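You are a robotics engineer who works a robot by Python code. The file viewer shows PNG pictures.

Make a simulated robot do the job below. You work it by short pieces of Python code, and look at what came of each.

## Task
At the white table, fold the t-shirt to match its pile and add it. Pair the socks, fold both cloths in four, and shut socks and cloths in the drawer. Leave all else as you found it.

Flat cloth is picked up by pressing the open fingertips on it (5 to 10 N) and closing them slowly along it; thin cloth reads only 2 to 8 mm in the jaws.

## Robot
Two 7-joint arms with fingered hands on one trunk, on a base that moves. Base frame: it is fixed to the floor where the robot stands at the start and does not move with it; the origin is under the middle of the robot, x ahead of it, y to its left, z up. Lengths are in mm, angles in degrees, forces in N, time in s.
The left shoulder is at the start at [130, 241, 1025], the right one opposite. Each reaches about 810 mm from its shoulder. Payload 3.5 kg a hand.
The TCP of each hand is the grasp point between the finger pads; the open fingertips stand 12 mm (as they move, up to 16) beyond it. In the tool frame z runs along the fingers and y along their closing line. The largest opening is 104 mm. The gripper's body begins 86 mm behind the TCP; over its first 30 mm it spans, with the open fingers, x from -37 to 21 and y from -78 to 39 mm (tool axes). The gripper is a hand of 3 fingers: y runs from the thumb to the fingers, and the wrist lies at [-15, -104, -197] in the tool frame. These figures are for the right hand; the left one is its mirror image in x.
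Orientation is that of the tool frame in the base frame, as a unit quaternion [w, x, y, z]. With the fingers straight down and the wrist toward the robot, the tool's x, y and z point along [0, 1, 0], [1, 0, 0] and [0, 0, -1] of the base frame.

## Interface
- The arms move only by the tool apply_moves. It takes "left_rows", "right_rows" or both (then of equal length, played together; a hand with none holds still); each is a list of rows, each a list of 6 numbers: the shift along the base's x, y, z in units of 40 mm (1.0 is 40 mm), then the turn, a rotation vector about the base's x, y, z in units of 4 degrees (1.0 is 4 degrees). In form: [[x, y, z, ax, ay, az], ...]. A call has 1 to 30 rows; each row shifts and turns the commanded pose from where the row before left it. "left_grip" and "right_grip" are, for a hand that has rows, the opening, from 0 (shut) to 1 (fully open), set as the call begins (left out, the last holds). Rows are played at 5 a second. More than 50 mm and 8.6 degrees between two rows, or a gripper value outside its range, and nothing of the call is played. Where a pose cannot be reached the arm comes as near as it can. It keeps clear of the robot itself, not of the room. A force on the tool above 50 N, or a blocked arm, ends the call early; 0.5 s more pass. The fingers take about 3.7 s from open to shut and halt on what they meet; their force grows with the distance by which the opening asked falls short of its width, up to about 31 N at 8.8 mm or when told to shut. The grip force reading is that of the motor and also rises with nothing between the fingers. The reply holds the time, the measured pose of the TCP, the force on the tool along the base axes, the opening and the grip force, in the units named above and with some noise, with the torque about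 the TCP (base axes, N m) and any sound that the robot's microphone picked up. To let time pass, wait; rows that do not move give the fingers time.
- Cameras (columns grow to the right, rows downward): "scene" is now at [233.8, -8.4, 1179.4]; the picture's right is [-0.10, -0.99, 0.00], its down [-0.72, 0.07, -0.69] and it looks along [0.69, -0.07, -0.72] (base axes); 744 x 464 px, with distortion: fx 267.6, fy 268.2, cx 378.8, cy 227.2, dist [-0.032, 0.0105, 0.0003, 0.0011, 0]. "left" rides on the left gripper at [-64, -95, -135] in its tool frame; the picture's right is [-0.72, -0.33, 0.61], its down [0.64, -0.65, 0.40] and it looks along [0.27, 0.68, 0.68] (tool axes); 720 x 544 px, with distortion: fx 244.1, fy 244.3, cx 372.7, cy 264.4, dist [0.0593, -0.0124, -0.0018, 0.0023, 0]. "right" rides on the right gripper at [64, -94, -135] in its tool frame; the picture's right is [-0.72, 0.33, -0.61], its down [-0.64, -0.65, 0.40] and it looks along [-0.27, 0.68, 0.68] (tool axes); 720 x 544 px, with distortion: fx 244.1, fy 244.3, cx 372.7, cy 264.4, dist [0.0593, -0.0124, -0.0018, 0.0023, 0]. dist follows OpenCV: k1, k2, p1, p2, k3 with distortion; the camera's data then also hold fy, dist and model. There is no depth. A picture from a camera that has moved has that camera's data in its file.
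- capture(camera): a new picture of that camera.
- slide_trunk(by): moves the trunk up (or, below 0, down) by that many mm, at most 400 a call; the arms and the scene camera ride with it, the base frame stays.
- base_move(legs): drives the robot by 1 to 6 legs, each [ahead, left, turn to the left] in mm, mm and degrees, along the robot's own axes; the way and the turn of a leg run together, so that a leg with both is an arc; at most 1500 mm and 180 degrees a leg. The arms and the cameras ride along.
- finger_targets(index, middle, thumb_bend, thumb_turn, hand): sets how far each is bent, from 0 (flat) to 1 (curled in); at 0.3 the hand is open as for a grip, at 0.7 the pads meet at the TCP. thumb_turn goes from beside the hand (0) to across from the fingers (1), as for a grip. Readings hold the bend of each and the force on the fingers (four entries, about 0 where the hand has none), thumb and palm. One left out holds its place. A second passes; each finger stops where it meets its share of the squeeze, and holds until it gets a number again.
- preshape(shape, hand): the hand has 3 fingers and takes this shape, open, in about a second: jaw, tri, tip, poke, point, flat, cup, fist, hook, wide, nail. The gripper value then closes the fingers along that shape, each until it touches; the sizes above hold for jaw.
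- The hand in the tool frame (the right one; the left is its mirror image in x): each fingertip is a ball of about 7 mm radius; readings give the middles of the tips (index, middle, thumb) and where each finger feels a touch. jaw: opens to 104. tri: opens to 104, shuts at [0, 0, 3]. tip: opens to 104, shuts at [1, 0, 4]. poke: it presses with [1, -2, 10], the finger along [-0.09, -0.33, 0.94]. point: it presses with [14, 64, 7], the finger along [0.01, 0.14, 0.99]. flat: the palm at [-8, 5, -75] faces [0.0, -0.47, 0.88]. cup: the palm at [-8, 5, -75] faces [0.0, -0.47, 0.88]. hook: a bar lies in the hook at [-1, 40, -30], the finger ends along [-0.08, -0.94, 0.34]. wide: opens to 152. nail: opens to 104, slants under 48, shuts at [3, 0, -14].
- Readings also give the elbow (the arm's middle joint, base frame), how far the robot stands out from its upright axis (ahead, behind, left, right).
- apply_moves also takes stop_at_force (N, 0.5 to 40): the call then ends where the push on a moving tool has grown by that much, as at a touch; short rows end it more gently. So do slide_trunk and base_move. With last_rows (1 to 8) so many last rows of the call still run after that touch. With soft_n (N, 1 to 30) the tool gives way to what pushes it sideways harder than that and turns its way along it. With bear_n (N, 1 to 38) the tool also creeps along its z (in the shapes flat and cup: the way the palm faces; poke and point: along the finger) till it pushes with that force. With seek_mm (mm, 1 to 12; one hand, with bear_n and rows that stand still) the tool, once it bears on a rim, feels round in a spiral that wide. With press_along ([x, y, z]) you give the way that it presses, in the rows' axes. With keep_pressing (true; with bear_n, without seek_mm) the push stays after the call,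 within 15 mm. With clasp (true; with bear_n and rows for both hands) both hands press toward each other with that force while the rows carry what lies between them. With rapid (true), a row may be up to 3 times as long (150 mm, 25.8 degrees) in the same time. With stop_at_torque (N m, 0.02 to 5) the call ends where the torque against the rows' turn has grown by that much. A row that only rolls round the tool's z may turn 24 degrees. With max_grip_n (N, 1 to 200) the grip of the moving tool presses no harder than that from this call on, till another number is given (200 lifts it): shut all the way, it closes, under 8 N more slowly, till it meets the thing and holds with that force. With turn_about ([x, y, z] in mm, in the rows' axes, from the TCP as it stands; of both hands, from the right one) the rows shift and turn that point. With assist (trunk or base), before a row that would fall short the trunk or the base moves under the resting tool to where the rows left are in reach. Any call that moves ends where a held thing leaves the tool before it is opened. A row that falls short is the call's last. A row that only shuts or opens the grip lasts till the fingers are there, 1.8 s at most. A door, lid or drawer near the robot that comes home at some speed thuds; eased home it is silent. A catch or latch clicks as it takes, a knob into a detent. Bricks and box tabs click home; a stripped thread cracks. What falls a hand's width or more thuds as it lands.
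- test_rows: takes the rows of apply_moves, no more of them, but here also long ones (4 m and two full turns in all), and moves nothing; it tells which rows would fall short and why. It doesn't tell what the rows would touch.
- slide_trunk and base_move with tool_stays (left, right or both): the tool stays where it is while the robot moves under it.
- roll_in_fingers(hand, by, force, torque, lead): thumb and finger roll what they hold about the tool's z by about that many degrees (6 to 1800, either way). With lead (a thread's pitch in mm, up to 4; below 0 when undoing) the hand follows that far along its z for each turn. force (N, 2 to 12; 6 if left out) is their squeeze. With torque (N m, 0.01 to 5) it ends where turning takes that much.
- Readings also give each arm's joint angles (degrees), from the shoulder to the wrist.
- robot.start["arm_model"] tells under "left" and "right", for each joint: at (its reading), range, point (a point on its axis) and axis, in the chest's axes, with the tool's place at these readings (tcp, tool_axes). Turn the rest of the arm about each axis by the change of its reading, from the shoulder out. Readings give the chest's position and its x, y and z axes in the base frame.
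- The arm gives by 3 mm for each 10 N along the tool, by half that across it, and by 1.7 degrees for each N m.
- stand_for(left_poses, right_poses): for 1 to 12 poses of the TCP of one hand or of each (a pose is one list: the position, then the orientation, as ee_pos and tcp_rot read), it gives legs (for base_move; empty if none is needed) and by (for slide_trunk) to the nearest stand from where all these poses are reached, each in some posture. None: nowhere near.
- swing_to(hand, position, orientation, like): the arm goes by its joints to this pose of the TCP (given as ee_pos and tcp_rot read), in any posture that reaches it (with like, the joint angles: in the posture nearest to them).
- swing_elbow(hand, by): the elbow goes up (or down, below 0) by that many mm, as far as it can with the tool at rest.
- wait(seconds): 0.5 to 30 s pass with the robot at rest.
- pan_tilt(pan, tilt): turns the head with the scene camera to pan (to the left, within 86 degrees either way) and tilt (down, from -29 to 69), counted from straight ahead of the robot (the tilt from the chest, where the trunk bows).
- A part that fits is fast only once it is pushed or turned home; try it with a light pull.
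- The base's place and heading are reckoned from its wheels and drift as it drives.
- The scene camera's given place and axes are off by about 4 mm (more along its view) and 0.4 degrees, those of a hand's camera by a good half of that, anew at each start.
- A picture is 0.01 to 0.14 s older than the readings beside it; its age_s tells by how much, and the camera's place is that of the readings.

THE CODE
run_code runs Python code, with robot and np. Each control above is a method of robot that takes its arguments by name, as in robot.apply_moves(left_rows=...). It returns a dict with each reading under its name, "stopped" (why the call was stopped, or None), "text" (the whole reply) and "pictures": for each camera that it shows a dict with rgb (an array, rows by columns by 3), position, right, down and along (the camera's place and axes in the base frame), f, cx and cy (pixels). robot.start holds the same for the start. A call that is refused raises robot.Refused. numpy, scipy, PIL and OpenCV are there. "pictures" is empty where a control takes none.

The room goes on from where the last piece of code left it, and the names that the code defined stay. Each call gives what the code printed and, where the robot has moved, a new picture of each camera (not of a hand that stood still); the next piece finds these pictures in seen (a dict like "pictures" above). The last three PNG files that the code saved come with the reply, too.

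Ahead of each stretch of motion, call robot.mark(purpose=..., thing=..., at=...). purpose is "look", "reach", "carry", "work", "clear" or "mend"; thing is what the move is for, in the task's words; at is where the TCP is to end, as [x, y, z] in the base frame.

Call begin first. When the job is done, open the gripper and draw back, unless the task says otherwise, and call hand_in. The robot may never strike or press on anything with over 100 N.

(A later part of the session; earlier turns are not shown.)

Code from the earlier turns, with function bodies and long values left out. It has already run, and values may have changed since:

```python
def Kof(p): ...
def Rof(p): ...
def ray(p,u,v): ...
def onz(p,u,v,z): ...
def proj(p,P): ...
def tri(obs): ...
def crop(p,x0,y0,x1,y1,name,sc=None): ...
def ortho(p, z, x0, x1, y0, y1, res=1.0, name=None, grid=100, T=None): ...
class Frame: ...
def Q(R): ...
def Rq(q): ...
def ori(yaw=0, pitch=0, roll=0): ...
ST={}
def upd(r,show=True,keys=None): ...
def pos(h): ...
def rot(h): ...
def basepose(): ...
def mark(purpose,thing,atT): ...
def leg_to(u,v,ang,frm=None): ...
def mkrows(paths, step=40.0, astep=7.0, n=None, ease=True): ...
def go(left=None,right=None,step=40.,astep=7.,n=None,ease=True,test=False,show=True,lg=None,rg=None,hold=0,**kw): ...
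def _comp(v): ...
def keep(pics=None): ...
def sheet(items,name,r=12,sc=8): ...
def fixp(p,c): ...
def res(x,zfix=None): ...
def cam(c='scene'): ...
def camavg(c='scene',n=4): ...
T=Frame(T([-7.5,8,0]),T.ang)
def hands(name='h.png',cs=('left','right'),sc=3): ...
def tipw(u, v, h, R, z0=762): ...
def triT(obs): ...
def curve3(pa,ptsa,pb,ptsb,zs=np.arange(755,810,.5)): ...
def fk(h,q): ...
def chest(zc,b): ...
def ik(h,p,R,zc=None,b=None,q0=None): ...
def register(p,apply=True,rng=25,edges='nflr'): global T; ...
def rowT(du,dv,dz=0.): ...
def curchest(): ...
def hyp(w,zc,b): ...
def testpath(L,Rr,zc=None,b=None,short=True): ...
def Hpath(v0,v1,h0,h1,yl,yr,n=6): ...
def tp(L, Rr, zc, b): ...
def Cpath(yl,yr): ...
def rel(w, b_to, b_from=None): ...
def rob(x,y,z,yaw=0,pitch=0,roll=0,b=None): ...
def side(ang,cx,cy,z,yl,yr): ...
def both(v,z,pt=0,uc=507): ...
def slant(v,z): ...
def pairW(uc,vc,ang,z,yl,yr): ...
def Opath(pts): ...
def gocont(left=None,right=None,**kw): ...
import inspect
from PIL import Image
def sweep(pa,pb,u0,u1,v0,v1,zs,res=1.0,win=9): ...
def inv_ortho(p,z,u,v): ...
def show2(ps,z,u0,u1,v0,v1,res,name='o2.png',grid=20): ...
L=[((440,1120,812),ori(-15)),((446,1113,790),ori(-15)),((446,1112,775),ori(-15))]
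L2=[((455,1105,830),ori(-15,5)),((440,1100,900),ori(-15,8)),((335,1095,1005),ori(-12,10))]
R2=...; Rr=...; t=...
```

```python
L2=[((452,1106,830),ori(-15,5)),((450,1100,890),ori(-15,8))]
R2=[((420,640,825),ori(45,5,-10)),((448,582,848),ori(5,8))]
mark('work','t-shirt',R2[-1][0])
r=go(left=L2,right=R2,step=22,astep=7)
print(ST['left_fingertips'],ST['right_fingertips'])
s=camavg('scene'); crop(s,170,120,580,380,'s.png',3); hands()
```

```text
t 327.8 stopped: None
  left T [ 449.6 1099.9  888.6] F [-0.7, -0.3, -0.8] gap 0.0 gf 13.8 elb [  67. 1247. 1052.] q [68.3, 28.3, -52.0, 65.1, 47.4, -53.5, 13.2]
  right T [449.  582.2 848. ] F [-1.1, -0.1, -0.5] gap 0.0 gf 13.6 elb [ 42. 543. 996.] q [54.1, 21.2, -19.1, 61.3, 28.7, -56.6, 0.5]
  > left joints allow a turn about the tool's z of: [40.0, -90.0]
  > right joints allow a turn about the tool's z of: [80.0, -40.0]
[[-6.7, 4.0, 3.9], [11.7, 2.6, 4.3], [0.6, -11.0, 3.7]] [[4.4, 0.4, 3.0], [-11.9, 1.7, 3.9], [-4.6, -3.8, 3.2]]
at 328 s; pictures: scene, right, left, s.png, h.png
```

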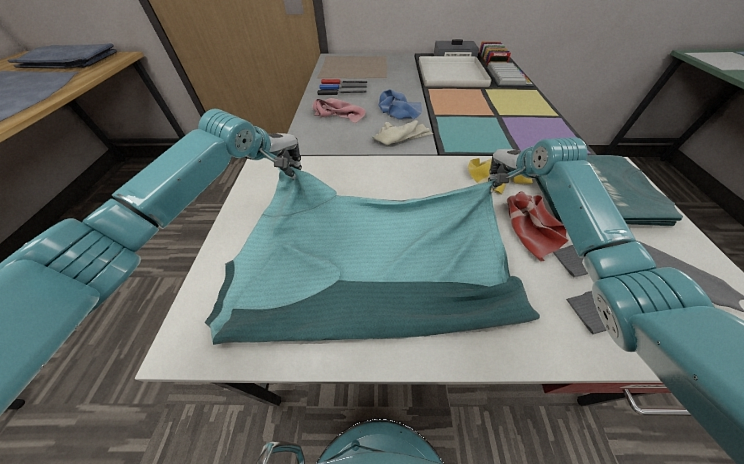

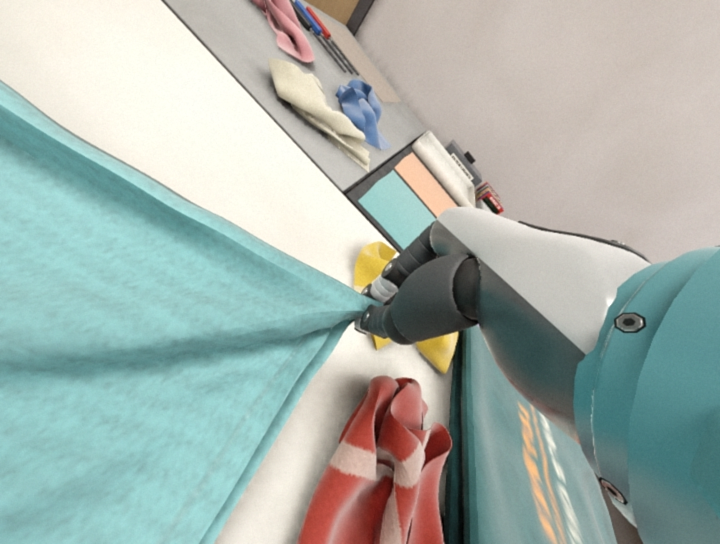

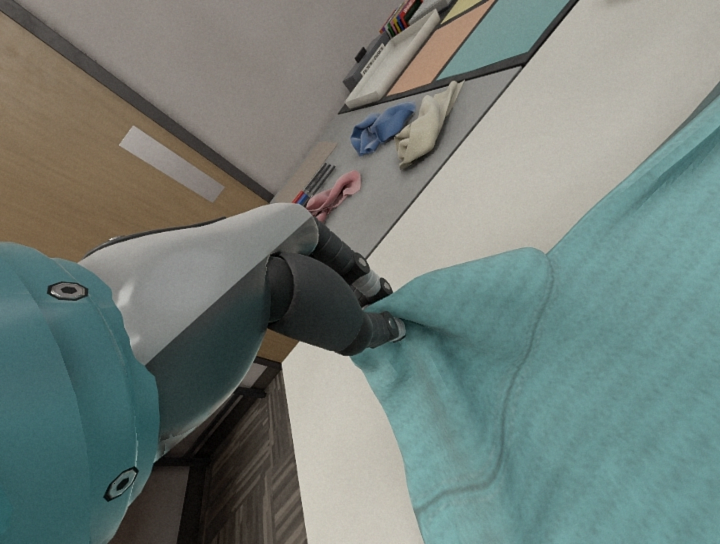

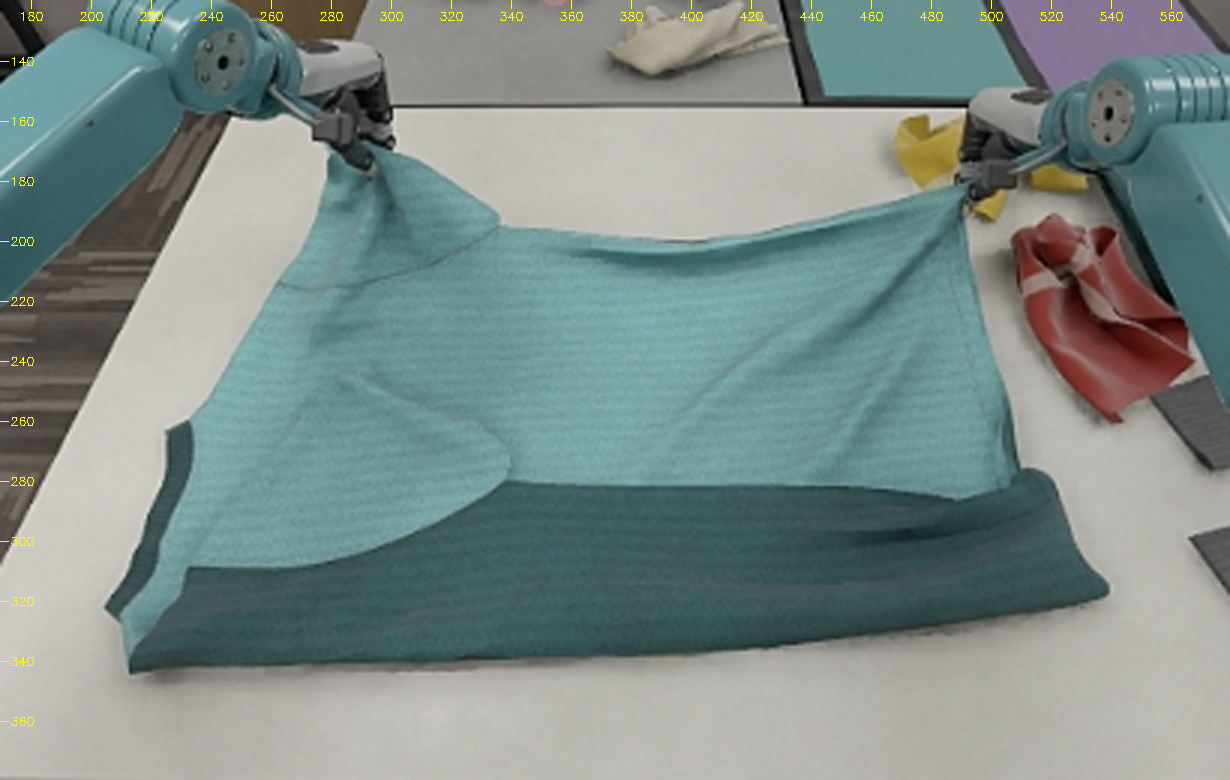

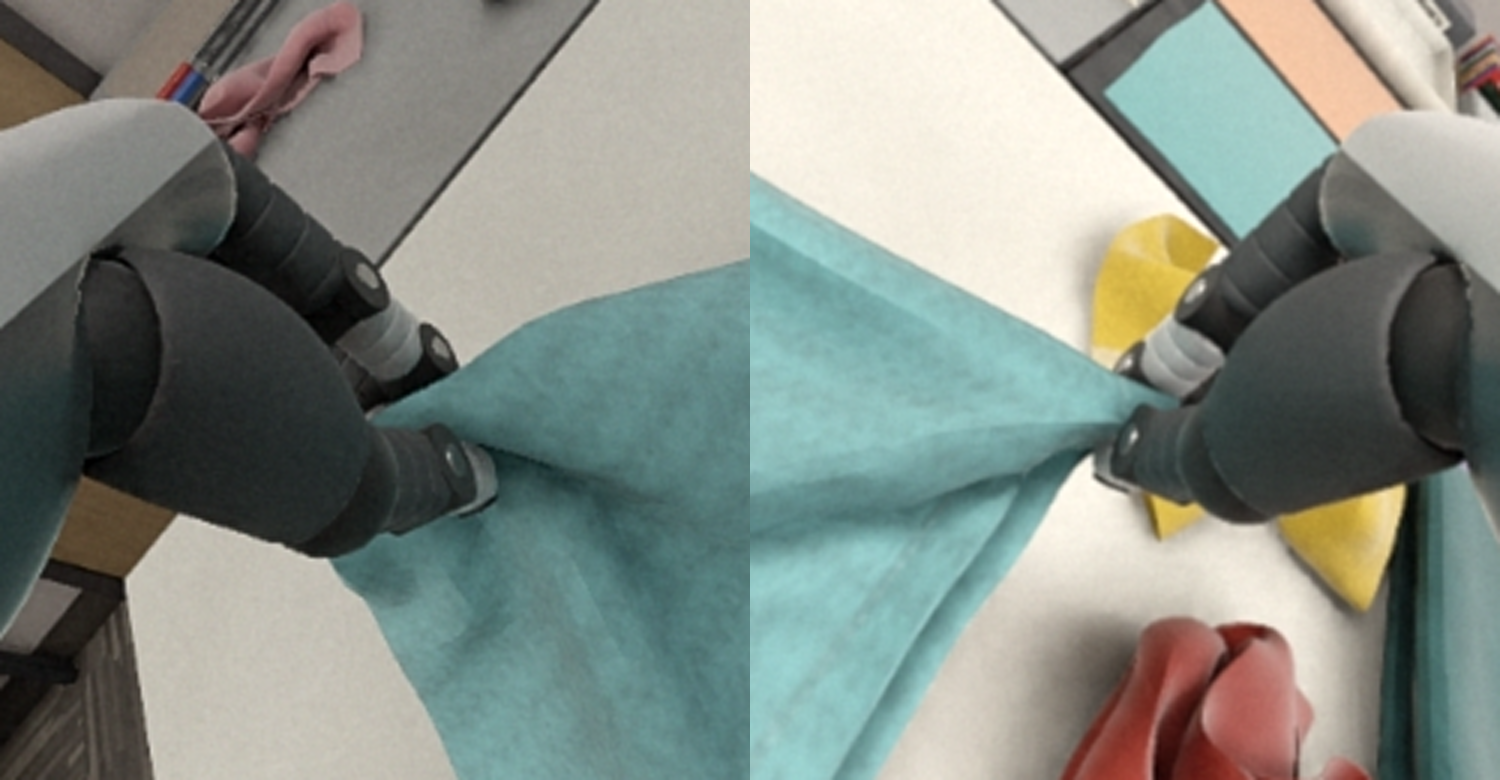

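```python
l=camavg('left'); r1=camavg('right')
ortho(s,768,0,620,480,1380,0.64,'o.png',T=T,grid=50)
# armhole seam points: scene <-> left camera
cur=[(586,485),(0,0)]
print('shoulder pt',triT([(s,262.5,213.5),(l,415,508)]))
print('armpit',triT([(s,336,193),(l,549,252)]))
crop(l,330,230,620,544,'l.png',3)
```

```text
shoulder pt (array([ 389.8, 1197.1,  795.2]), [0.3, 0.3])
armpit (array([417.1, 996.3, 841.2]), [2.1, 2.1])
at 328 s; pictures: o.png, l.png
```

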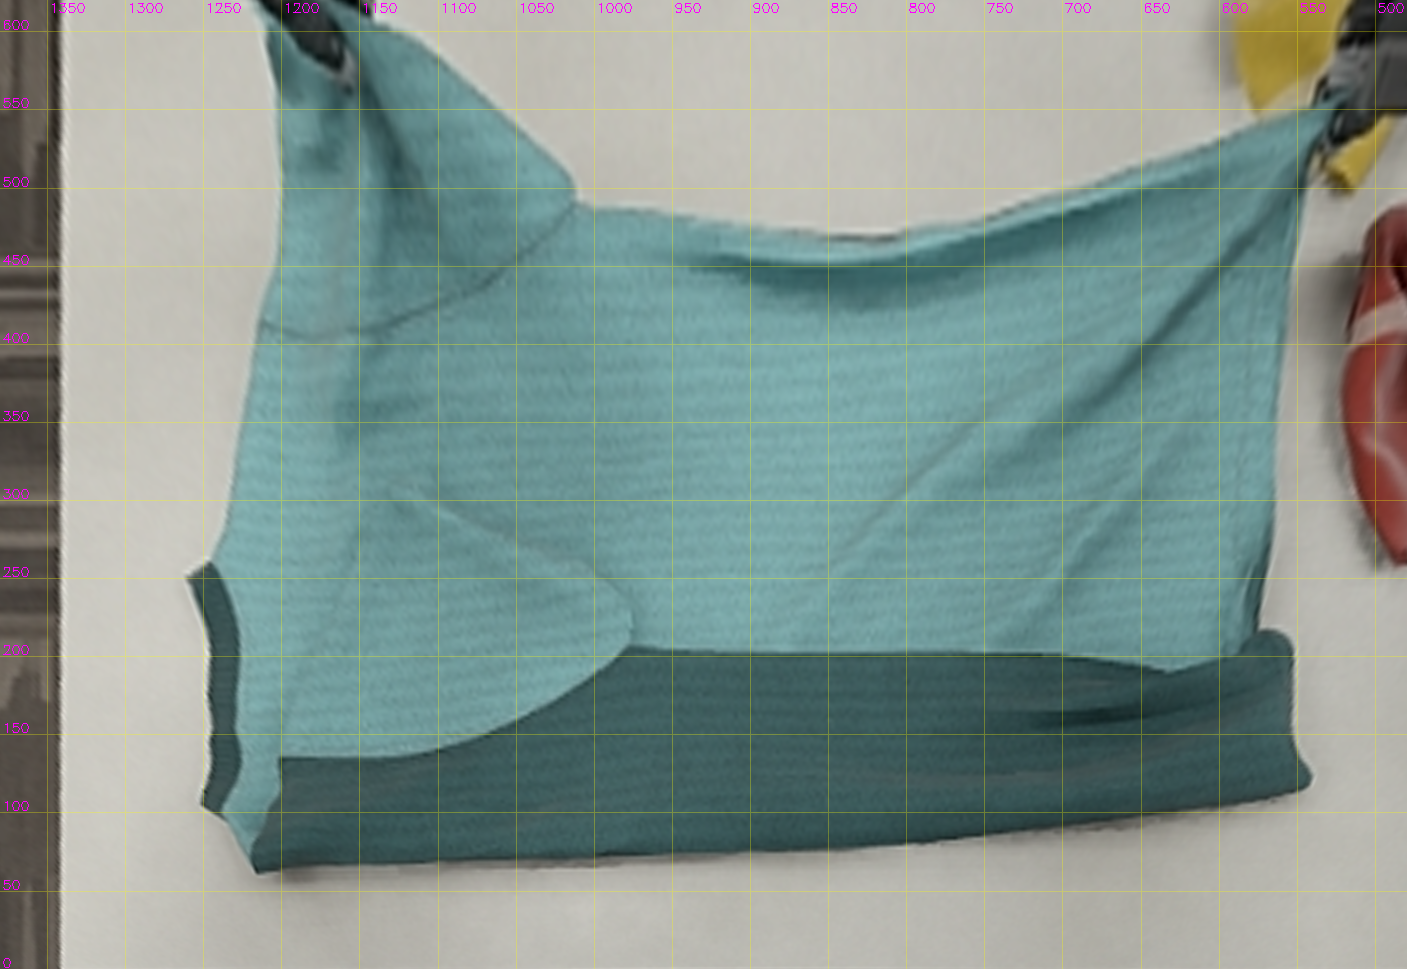

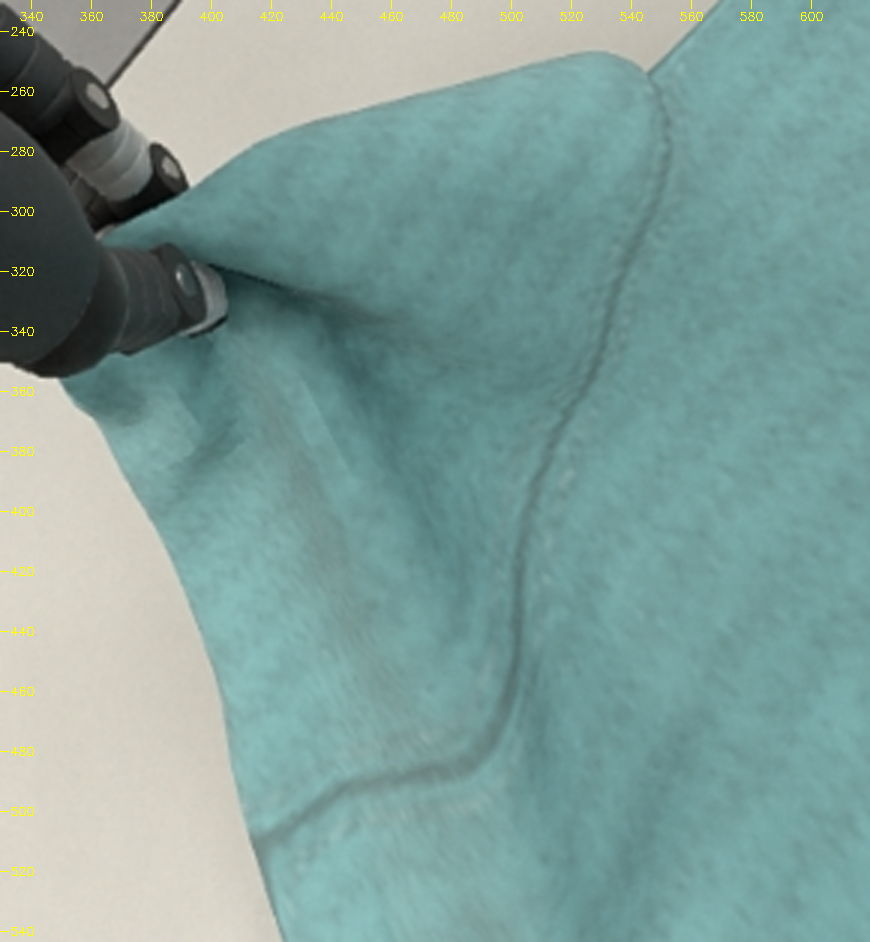

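```python
L=[((402,1098,932),ori(-14,10)),((335,1094,952),ori(-12,14)),((250,1089,872),ori(-10,20)),((168,1084,792),ori(-8,24))]
Rr=[((412,577,860),ori(5,10)),((368,573,862),ori(5,14)),((325,570,822),ori(5,20)),((285,567,784),ori(5,24))]
t=go(left=L,right=Rr,test=True)
if 'every row is in reach' in t['text']:
    mark('work','t-shirt',L[-1][0])
    r=go(left=L,right=Rr,step=26)
    s=camavg('scene'); ortho(s,772,0,480,480,1380,0.64,'o.png',T=T,grid=50); hands()
```

```text
TEST 11 every row is in reach
left fingertips at the last pose, as now bent (base frame): [[484.0, 581.0, 791.0], [481.0, 599.0, 789.0], [469.0, 587.0, 784.0]]
right fingertips at the last pose, as now bent (base frame): [[743.0, 133.0, 782.0], [751.0, 118.0, 781.0], [742.0, 124.0, 780.0]]
t 332.4 stopped: None
  left T [ 168.  1083.7  792.5] F [0.3, 0.5, -0.8] gap 0.0 gf 13.8 elb [-156. 1353.  979.] q [9.9, 53.2, -49.9, 128.9, -25.7, -54.3, 74.2]
  right T [284.3 566.8 783.9] F [0.3, -0.1, 0.0] gap 0.0 gf 14.4 elb [-164.  493.  914.] q [5.8, 30.5, -5.4, 104.4, 20.4, -37.0, 11.3]
  > left joints allow a turn about the tool's z of: [80.0, -110.0]
  > right joints allow a turn about the tool's z of: [40.0, -30.0]
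at 332 s; pictures: scene, right, left, o.png, h.png
```

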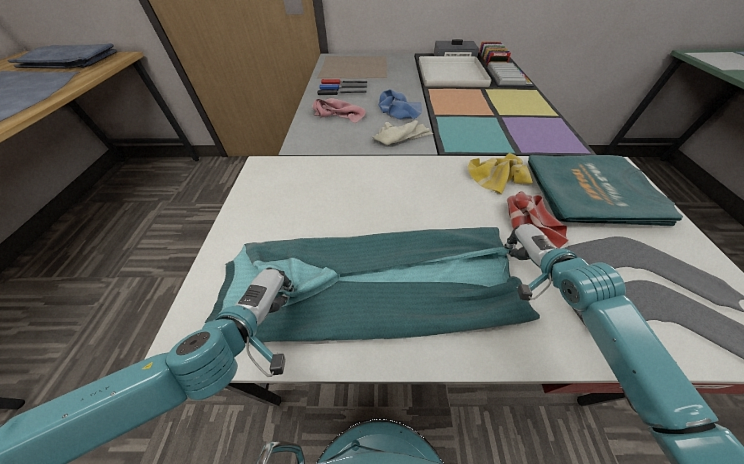

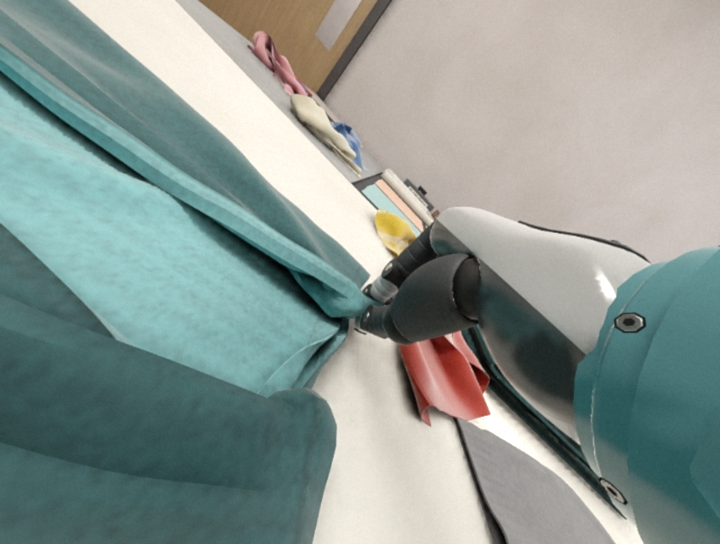

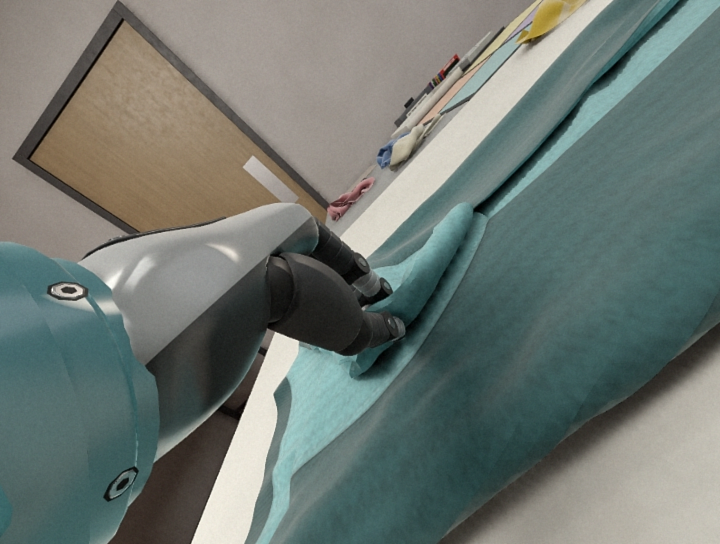

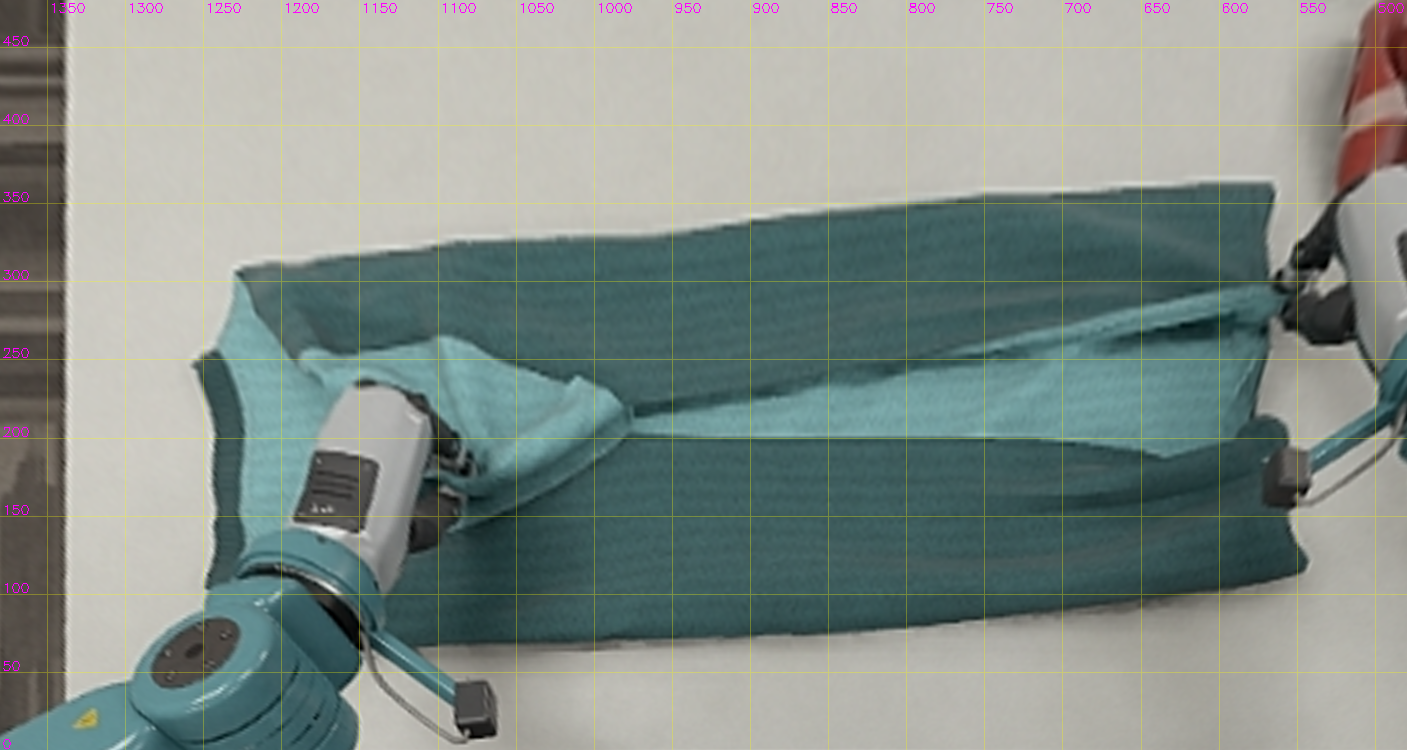

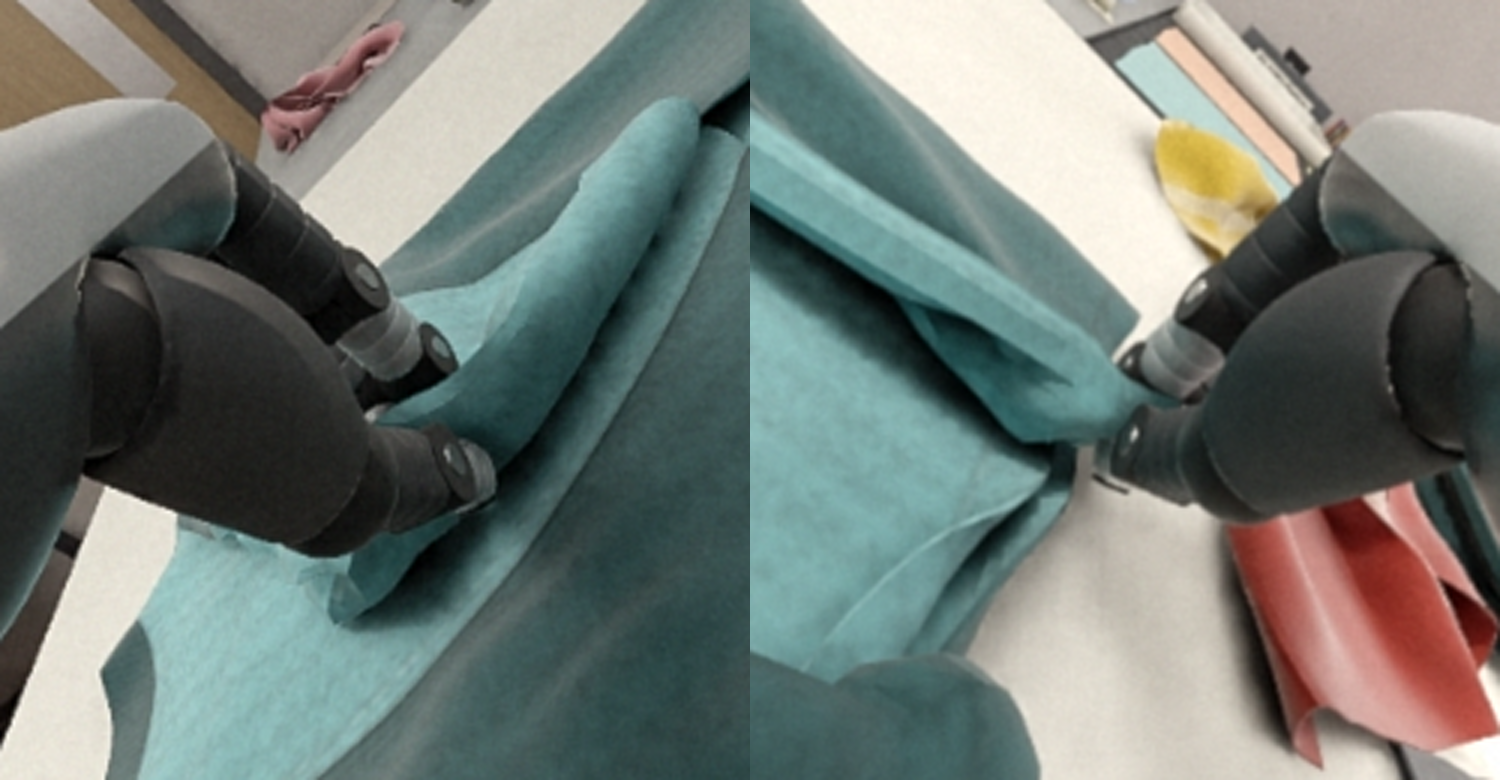

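```python
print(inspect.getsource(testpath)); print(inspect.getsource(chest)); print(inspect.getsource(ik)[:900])
import time
def half1(yl,yr): return ([((135,575,815),ori(yl)),((135,575,775),ori(yl)),((120,735,935),ori(yl)),((108,880,1075),ori(yl,-5))],[((345,585,815),ori(yr)),((345,585,775),ori(yr)),((335,745,935),ori(yr)),((322,890,1075),ori(yr,-5))])
def half2(yl,yr): return ([((108,880,1075),ori(yl,-5)),((93,1050,935),ori(yl,-10)),((80,1205,790),ori(yl,-10)),((80,1215,775),ori(yl))],[((322,890,1075),ori(yr,-5)),((306,1060,935),ori(yr,-10)),((292,1215,790),ori(yr,-10)),((292,1225,775),ori(yr))])
t0=time.time()
for hd,v1,v2 in [(30,480,800),(40,420,760),(20,560,880)]:
    for zc in (1180,1260):
        print(hd,zc,'1:',tp(*half1(hd+35,80),zc,[-255,v1,hd]),'2:',tp(*half2(hd+35,80),zc,[-255,v2,hd]))
print(time.time()-t0)
```

```text
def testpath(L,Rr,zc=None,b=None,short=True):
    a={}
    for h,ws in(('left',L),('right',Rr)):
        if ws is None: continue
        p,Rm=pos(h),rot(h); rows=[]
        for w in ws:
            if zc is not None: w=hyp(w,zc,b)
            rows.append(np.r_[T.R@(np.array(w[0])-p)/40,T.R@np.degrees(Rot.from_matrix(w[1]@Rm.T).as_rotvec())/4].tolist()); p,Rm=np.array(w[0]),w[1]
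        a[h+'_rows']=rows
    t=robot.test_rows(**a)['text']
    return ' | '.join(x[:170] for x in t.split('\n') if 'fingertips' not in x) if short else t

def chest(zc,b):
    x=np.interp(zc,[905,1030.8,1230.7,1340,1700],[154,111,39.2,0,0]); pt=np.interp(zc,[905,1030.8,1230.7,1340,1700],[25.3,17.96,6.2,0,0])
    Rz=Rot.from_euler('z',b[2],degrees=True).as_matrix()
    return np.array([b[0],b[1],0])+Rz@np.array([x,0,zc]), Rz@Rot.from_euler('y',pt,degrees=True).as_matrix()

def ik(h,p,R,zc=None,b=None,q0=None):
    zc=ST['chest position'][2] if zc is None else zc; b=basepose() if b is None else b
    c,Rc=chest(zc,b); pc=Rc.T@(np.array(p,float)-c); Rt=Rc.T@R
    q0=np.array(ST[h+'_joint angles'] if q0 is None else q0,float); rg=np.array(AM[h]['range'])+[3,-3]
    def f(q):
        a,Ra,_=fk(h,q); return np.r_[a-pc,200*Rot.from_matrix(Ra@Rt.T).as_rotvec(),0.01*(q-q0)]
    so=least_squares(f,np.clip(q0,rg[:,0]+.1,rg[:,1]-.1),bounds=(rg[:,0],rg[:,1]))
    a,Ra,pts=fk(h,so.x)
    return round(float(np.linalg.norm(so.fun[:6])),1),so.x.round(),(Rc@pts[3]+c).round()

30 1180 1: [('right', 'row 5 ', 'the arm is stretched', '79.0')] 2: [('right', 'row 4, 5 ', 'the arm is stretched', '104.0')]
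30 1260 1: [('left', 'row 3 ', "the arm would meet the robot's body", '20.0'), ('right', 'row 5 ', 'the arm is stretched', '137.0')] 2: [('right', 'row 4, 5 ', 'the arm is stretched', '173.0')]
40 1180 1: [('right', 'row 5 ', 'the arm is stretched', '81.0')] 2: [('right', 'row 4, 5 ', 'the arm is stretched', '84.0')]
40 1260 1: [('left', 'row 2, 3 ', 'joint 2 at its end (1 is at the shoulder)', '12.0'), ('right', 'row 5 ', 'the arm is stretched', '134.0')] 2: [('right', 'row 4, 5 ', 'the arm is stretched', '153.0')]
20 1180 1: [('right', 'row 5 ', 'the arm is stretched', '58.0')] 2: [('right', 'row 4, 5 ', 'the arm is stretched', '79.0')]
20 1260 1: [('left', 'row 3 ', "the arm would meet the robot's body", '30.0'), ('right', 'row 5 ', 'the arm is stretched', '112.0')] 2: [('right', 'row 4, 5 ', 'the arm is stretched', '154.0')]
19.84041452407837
at 332 s; pictures: scene
```

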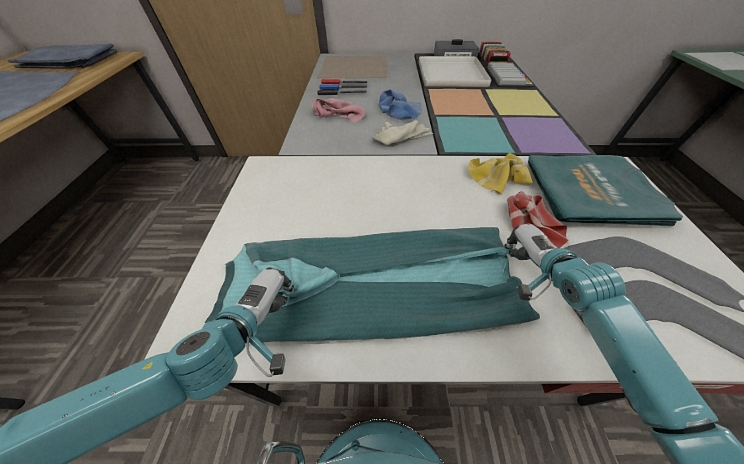

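```python
def half1(yl,yr,va=800,za=1000): return ([((135,575,815),ori(yl)),((135,575,775),ori(yl)),((122,(575+va)/2,(775+za)/2),ori(yl)),((112,va,za),ori(yl,0))],[((345,585,815),ori(yr)),((345,585,775),ori(yr)),((335,(595+va)/2,(775+za)/2),ori(yr)),((326,va+10,za),ori(yr,0))])
def half2(yl,yr,va=980,za=1000): return ([((100,va,za),ori(yl,0)),((90,(1205+va)/2,(790+za)/2),ori(yl,0)),((80,1205,790),ori(yl,0)),((80,1215,775),ori(yl))],[((314,va+10,za),ori(yr,0)),((303,(1225+va)/2,(790+za)/2),ori(yr,0)),((292,1215,790),ori(yr,0)),((292,1225,775),ori(yr))])
for hd,v1,v2 in [(35,470,870),(45,400,820),(25,520,940)]:
    for zc in (1130,1180):
        print(hd,zc,'1:',tp(*half1(60,65),zc,[-240,v1,hd]),'2:',tp(*half2(60,65),zc,[-240,v2,hd]))
```

```text
35 1130 1: [] 2: []
35 1180 1: [] 2: []
45 1130 1: [] 2: []
45 1180 1: [] 2: []
25 1130 1: [] 2: []
25 1180 1: [] 2: []
at 332 s; pictures: scene
```

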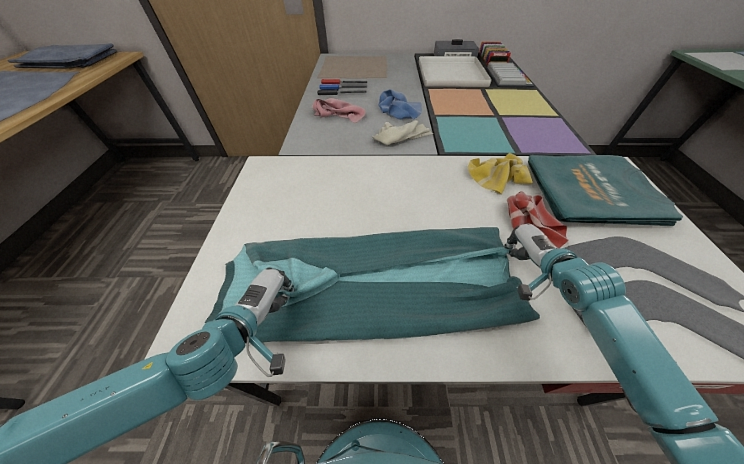

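```python
for hd,v1,v2 in [(30,540,850),(35,510,820),(25,570,880)]:
    for zc in (1180,):
        print(hd,zc,'1:',tp(*half1(58,58,875,1060),zc,[-240,v1,hd]),'2:',tp(*half2(58,58,875,1060),zc,[-240,v2,hd]))
```

```text
30 1180 1: [('left', 'row 2, 3 ', 'joint 2, 6 at its end (1 is at the shoulder)', '9.0')] 2: [('left', 'row 2 ', 'joint 2 at its end (1 is at the shoulder)', '21.0')]
35 1180 1: [('left', 'row 2, 3 ', 'joint 2, 6 at its end (1 is at the shoulder)', '8.0')] 2: [('left', 'row 2 ', 'joint 2 at its end (1 is at the shoulder)', '13.0')]
25 1180 1: [('left', 'row 2, 3 ', 'joint 2, 6 at its end (1 is at the shoulder)', '14.0')] 2: [('left', 'row 2 ', 'joint 2 at its end (1 is at the shoulder)', '28.0')]
at 332 s; pictures: scene
```

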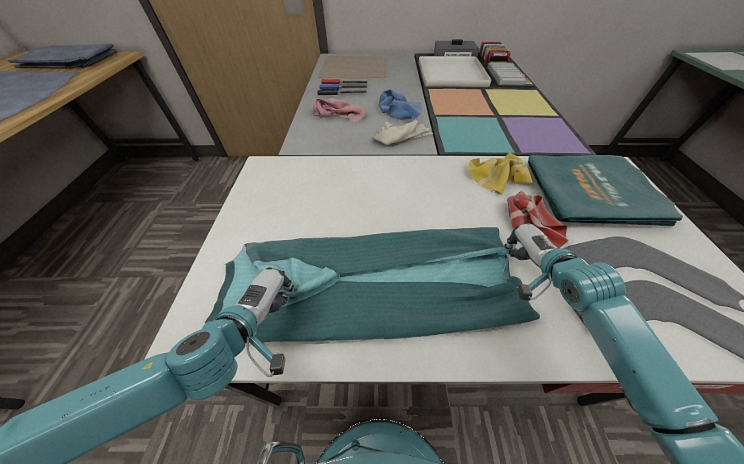

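```python
mark('clear','t-shirt',(255,565,790))
r=go(left=[((165,1084,794),ori(-8,14))],right=[((283,567,786),ori(5,12))],n=4,lg=0.26,rg=0.24,show=False)
r=gocont(left=[((122,1084,793),ori(-5,5))],right=[((255,563,786),ori(8,3))],n=4,show=False)
S1=[-245,485,35]
Lw=rel(((135,575,860),ori(58)),S1); Rw=rel(((340,580,860),ori(60)),S1)
print(Lw[0],Rw[0])
L=[((112,1060,860),ori(0)),((120,900,880),ori(10)),Lw]; Rr=[((255,570,830),ori(12)),((265,600,860),ori(20)),Rw]
t=go(left=L,right=Rr,test=True)
if 'every row is in reach' in t['text']:
    mark('reach','t-shirt',(340,580,860))
    r=gocont(left=L,right=Rr,lg=0.45,rg=0.45)
    s0=camavg('scene'); ortho(s0,772,0,480,480,1380,0.64,'o.png',T=T,grid=50)
```

```text
[110.93805488 740.69349792 860.        ] [281.80351168 627.3136246  860.        ]
TEST 12 left hand would fall short: row 2 (row 2: joint 4 at its end (1 is at the shoulder); short by 10.0 mm and 1.0 degrees; another posture of the arm reaches the last pose; with assist the robot looks for a place from which the rows are in reach)
left fingertips at the last pose, as now bent (base frame): [[546.0, 252.0, 856.0], [534.0, 264.0, 856.0], [510.0, 229.0, 857.0]]
right fingertips at the last pose, as now bent (base frame): [[733.0, 204.0, 856.0], [744.0, 190.0, 857.0], [707.0, 172.0, 857.0]]
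at 336 s; pictures: scene, right, left
```

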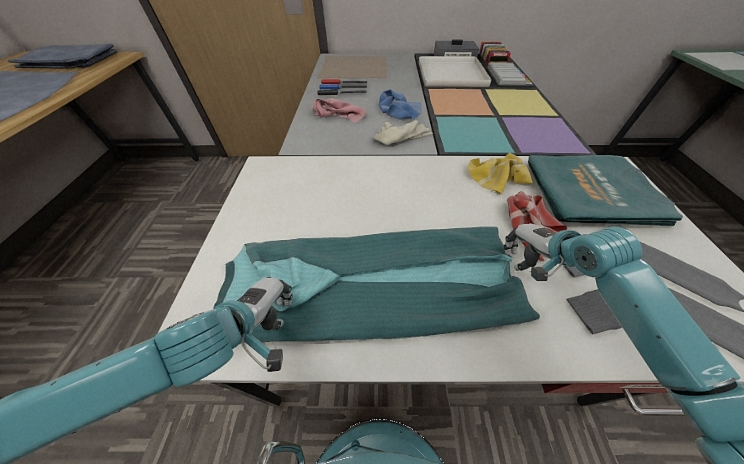

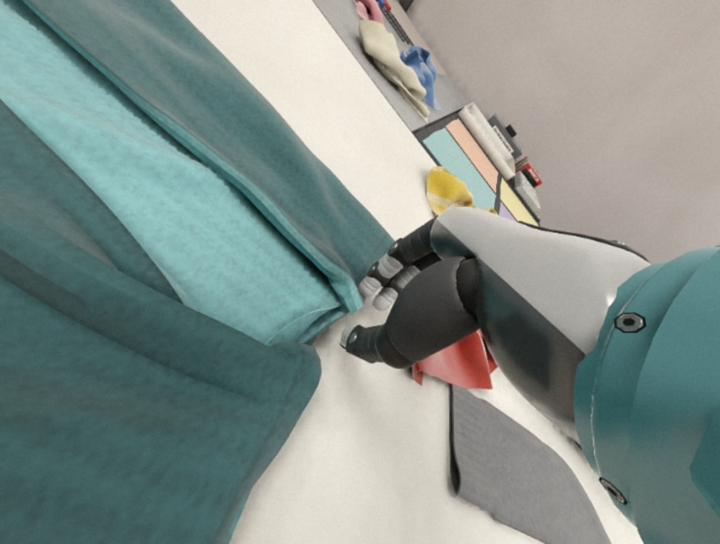

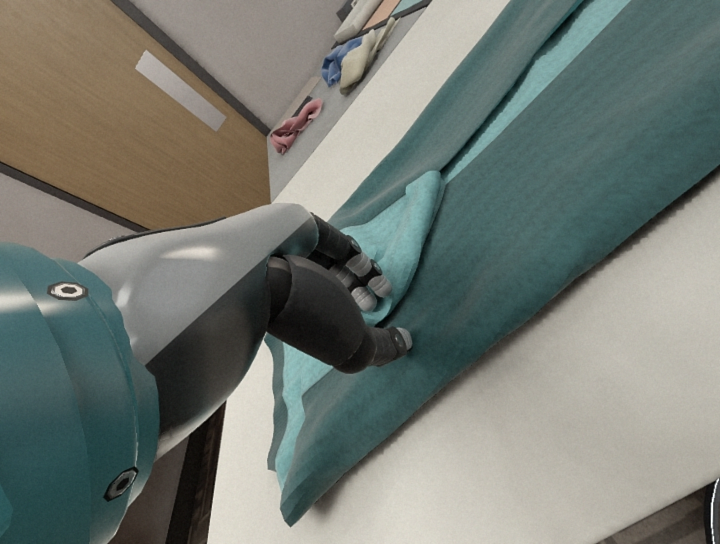

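```python
L=[((130,1075,835),ori(0)),((165,930,865),ori(10)),Lw]; Rr=[((255,570,830),ori(12)),((265,600,860),ori(20)),Rw]
t=go(left=L,right=Rr,test=True)
if 'every row is in reach' in t['text']:
    mark('reach','t-shirt',(340,580,860))
    r=gocont(left=L,right=Rr,lg=0.45,rg=0.45)
    s0=camavg('scene'); ortho(s0,772,0,480,480,1380,0.64,'o.png',T=T,grid=50)
```

```text
TEST 12 every row is in reach
left fingertips at the last pose, as now bent (base frame): [[546.0, 252.0, 856.0], [534.0, 264.0, 856.0], [510.0, 229.0, 857.0]]
right fingertips at the last pose, as now bent (base frame): [[733.0, 204.0, 856.0], [744.0, 190.0, 857.0], [707.0, 172.0, 857.0]]
t 339.9 stopped: None
  left T [110.7 740.9 860.1] F [-0.3, 1.3, -0.3] gap 45.4 gf 0.1 elb [  63.  989. 1056.] q [72.8, -21.2, -94.6, 84.8, 35.0, -114.8, 121.8]
  right T [282.1 627.3 860.1] F [-0.3, -0.9, -0.5] gap 47.2 gf 0.1 elb [-50. 473. 962.] q [33.6, 35.9, -18.4, 104.7, 44.0, -77.5, 0.8]
  > left joints allow a turn about the tool's z of: [110.0, 0.0]
  > right joints allow a turn about the tool's z of: [90.0, -160.0]
at 340 s; pictures: scene, right, left, o.png
```

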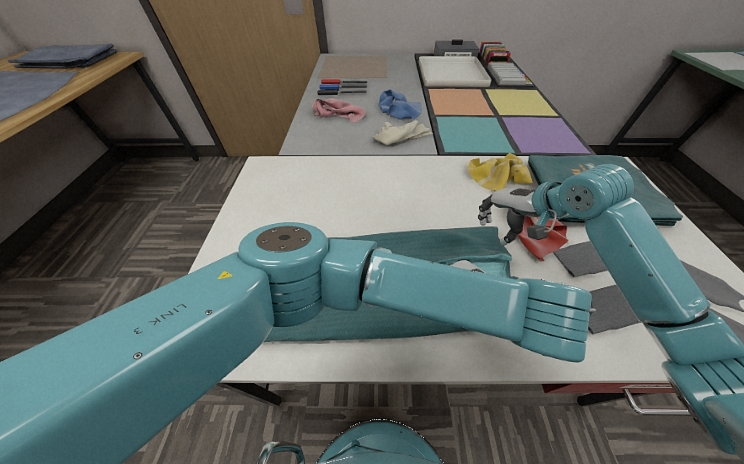

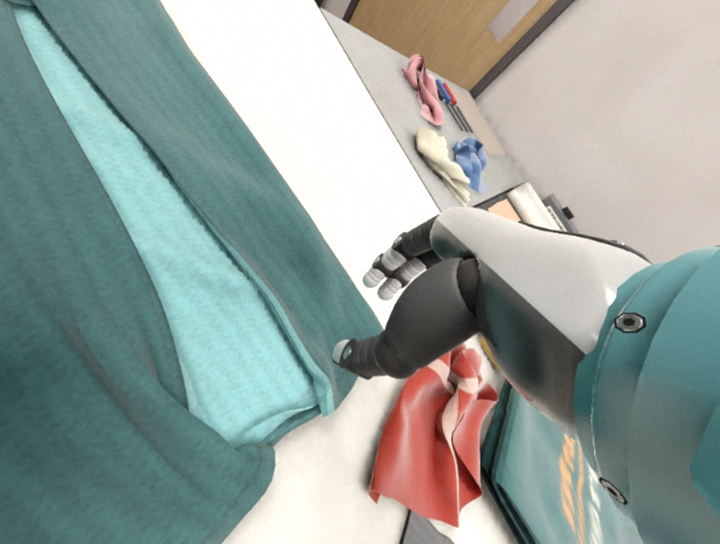

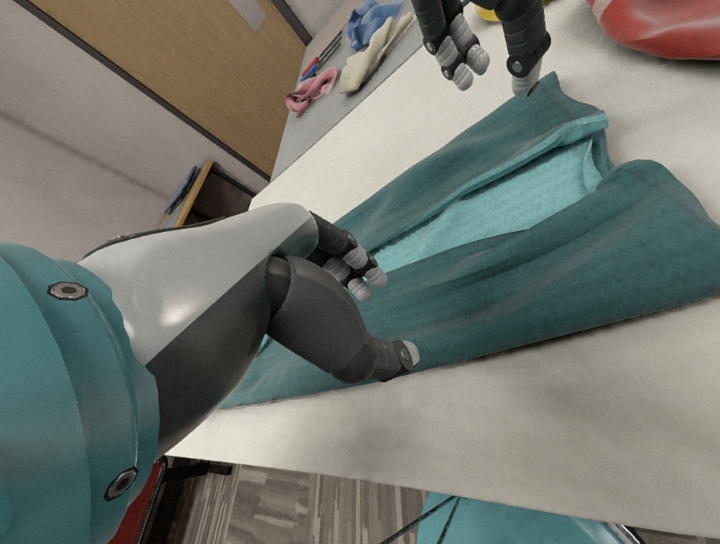

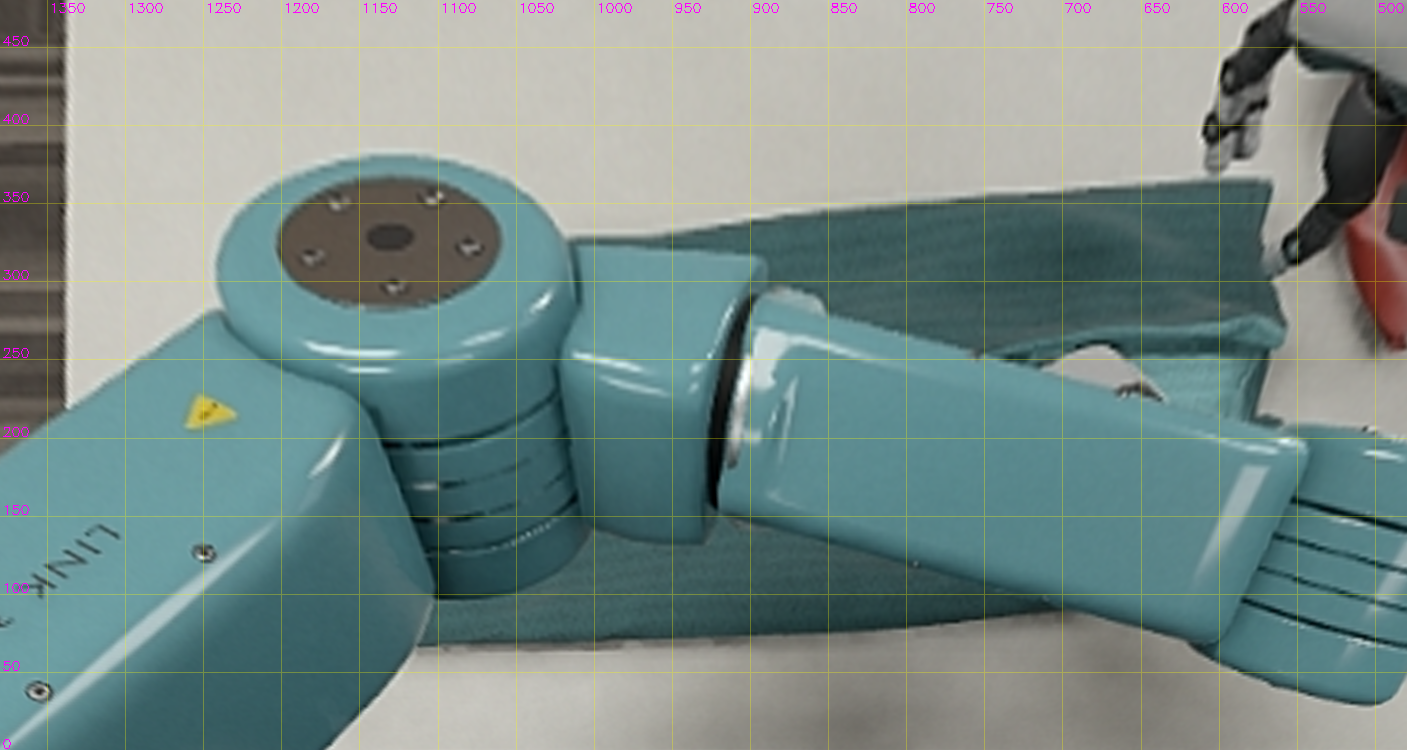

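```python
lg=leg_to(*S1); print(lg)
r=robot.base_move(legs=[lg]); upd(r); print(basepose())
s=camavg('scene'); register(s); print(basepose(),pos('left'),pos('right'))
l=camavg('left'); r1=camavg('right')
Image.fromarray(np.hstack([ortho(p,772,60,420,500,720,0.45,T=T,grid=20) for p in (l,r1,s)])).save('o.png')
```

```text
[-115.42679739890536, -389.38165637171426, 34.96393278404238]
t 342.7 stopped: None
  left T [129.8 584.1 859.9] F [-0.8, 0.7, -0.1] gap 45.4 gf 0.1 elb [ -53.  759. 1056.] q [72.8, -21.0, -94.6, 85.0, 35.0, -114.7, 121.8]
  right T [335.2 590.2 860.2] F [1.2, -0.1, -0.5] gap 47.2 gf 0.0 elb [152. 273. 962.] q [33.6, 35.9, -18.4, 104.8, 44.0, -77.5, 0.8]
[-251.03569042  485.19068129   35.13606722]
reg [1.07 7.07 0.22] {'n': (22, -2.2), 'f': (31, -1.9), 'l': (33, 0.0), 'r': (0, 0.0)}
[-252.8366674   480.37892901   34.91978654] [128.41854227 577.87803206 859.9       ] [333.81536819 583.1878252  860.2       ]
at 343 s; pictures: scene, right, left, o.png
```

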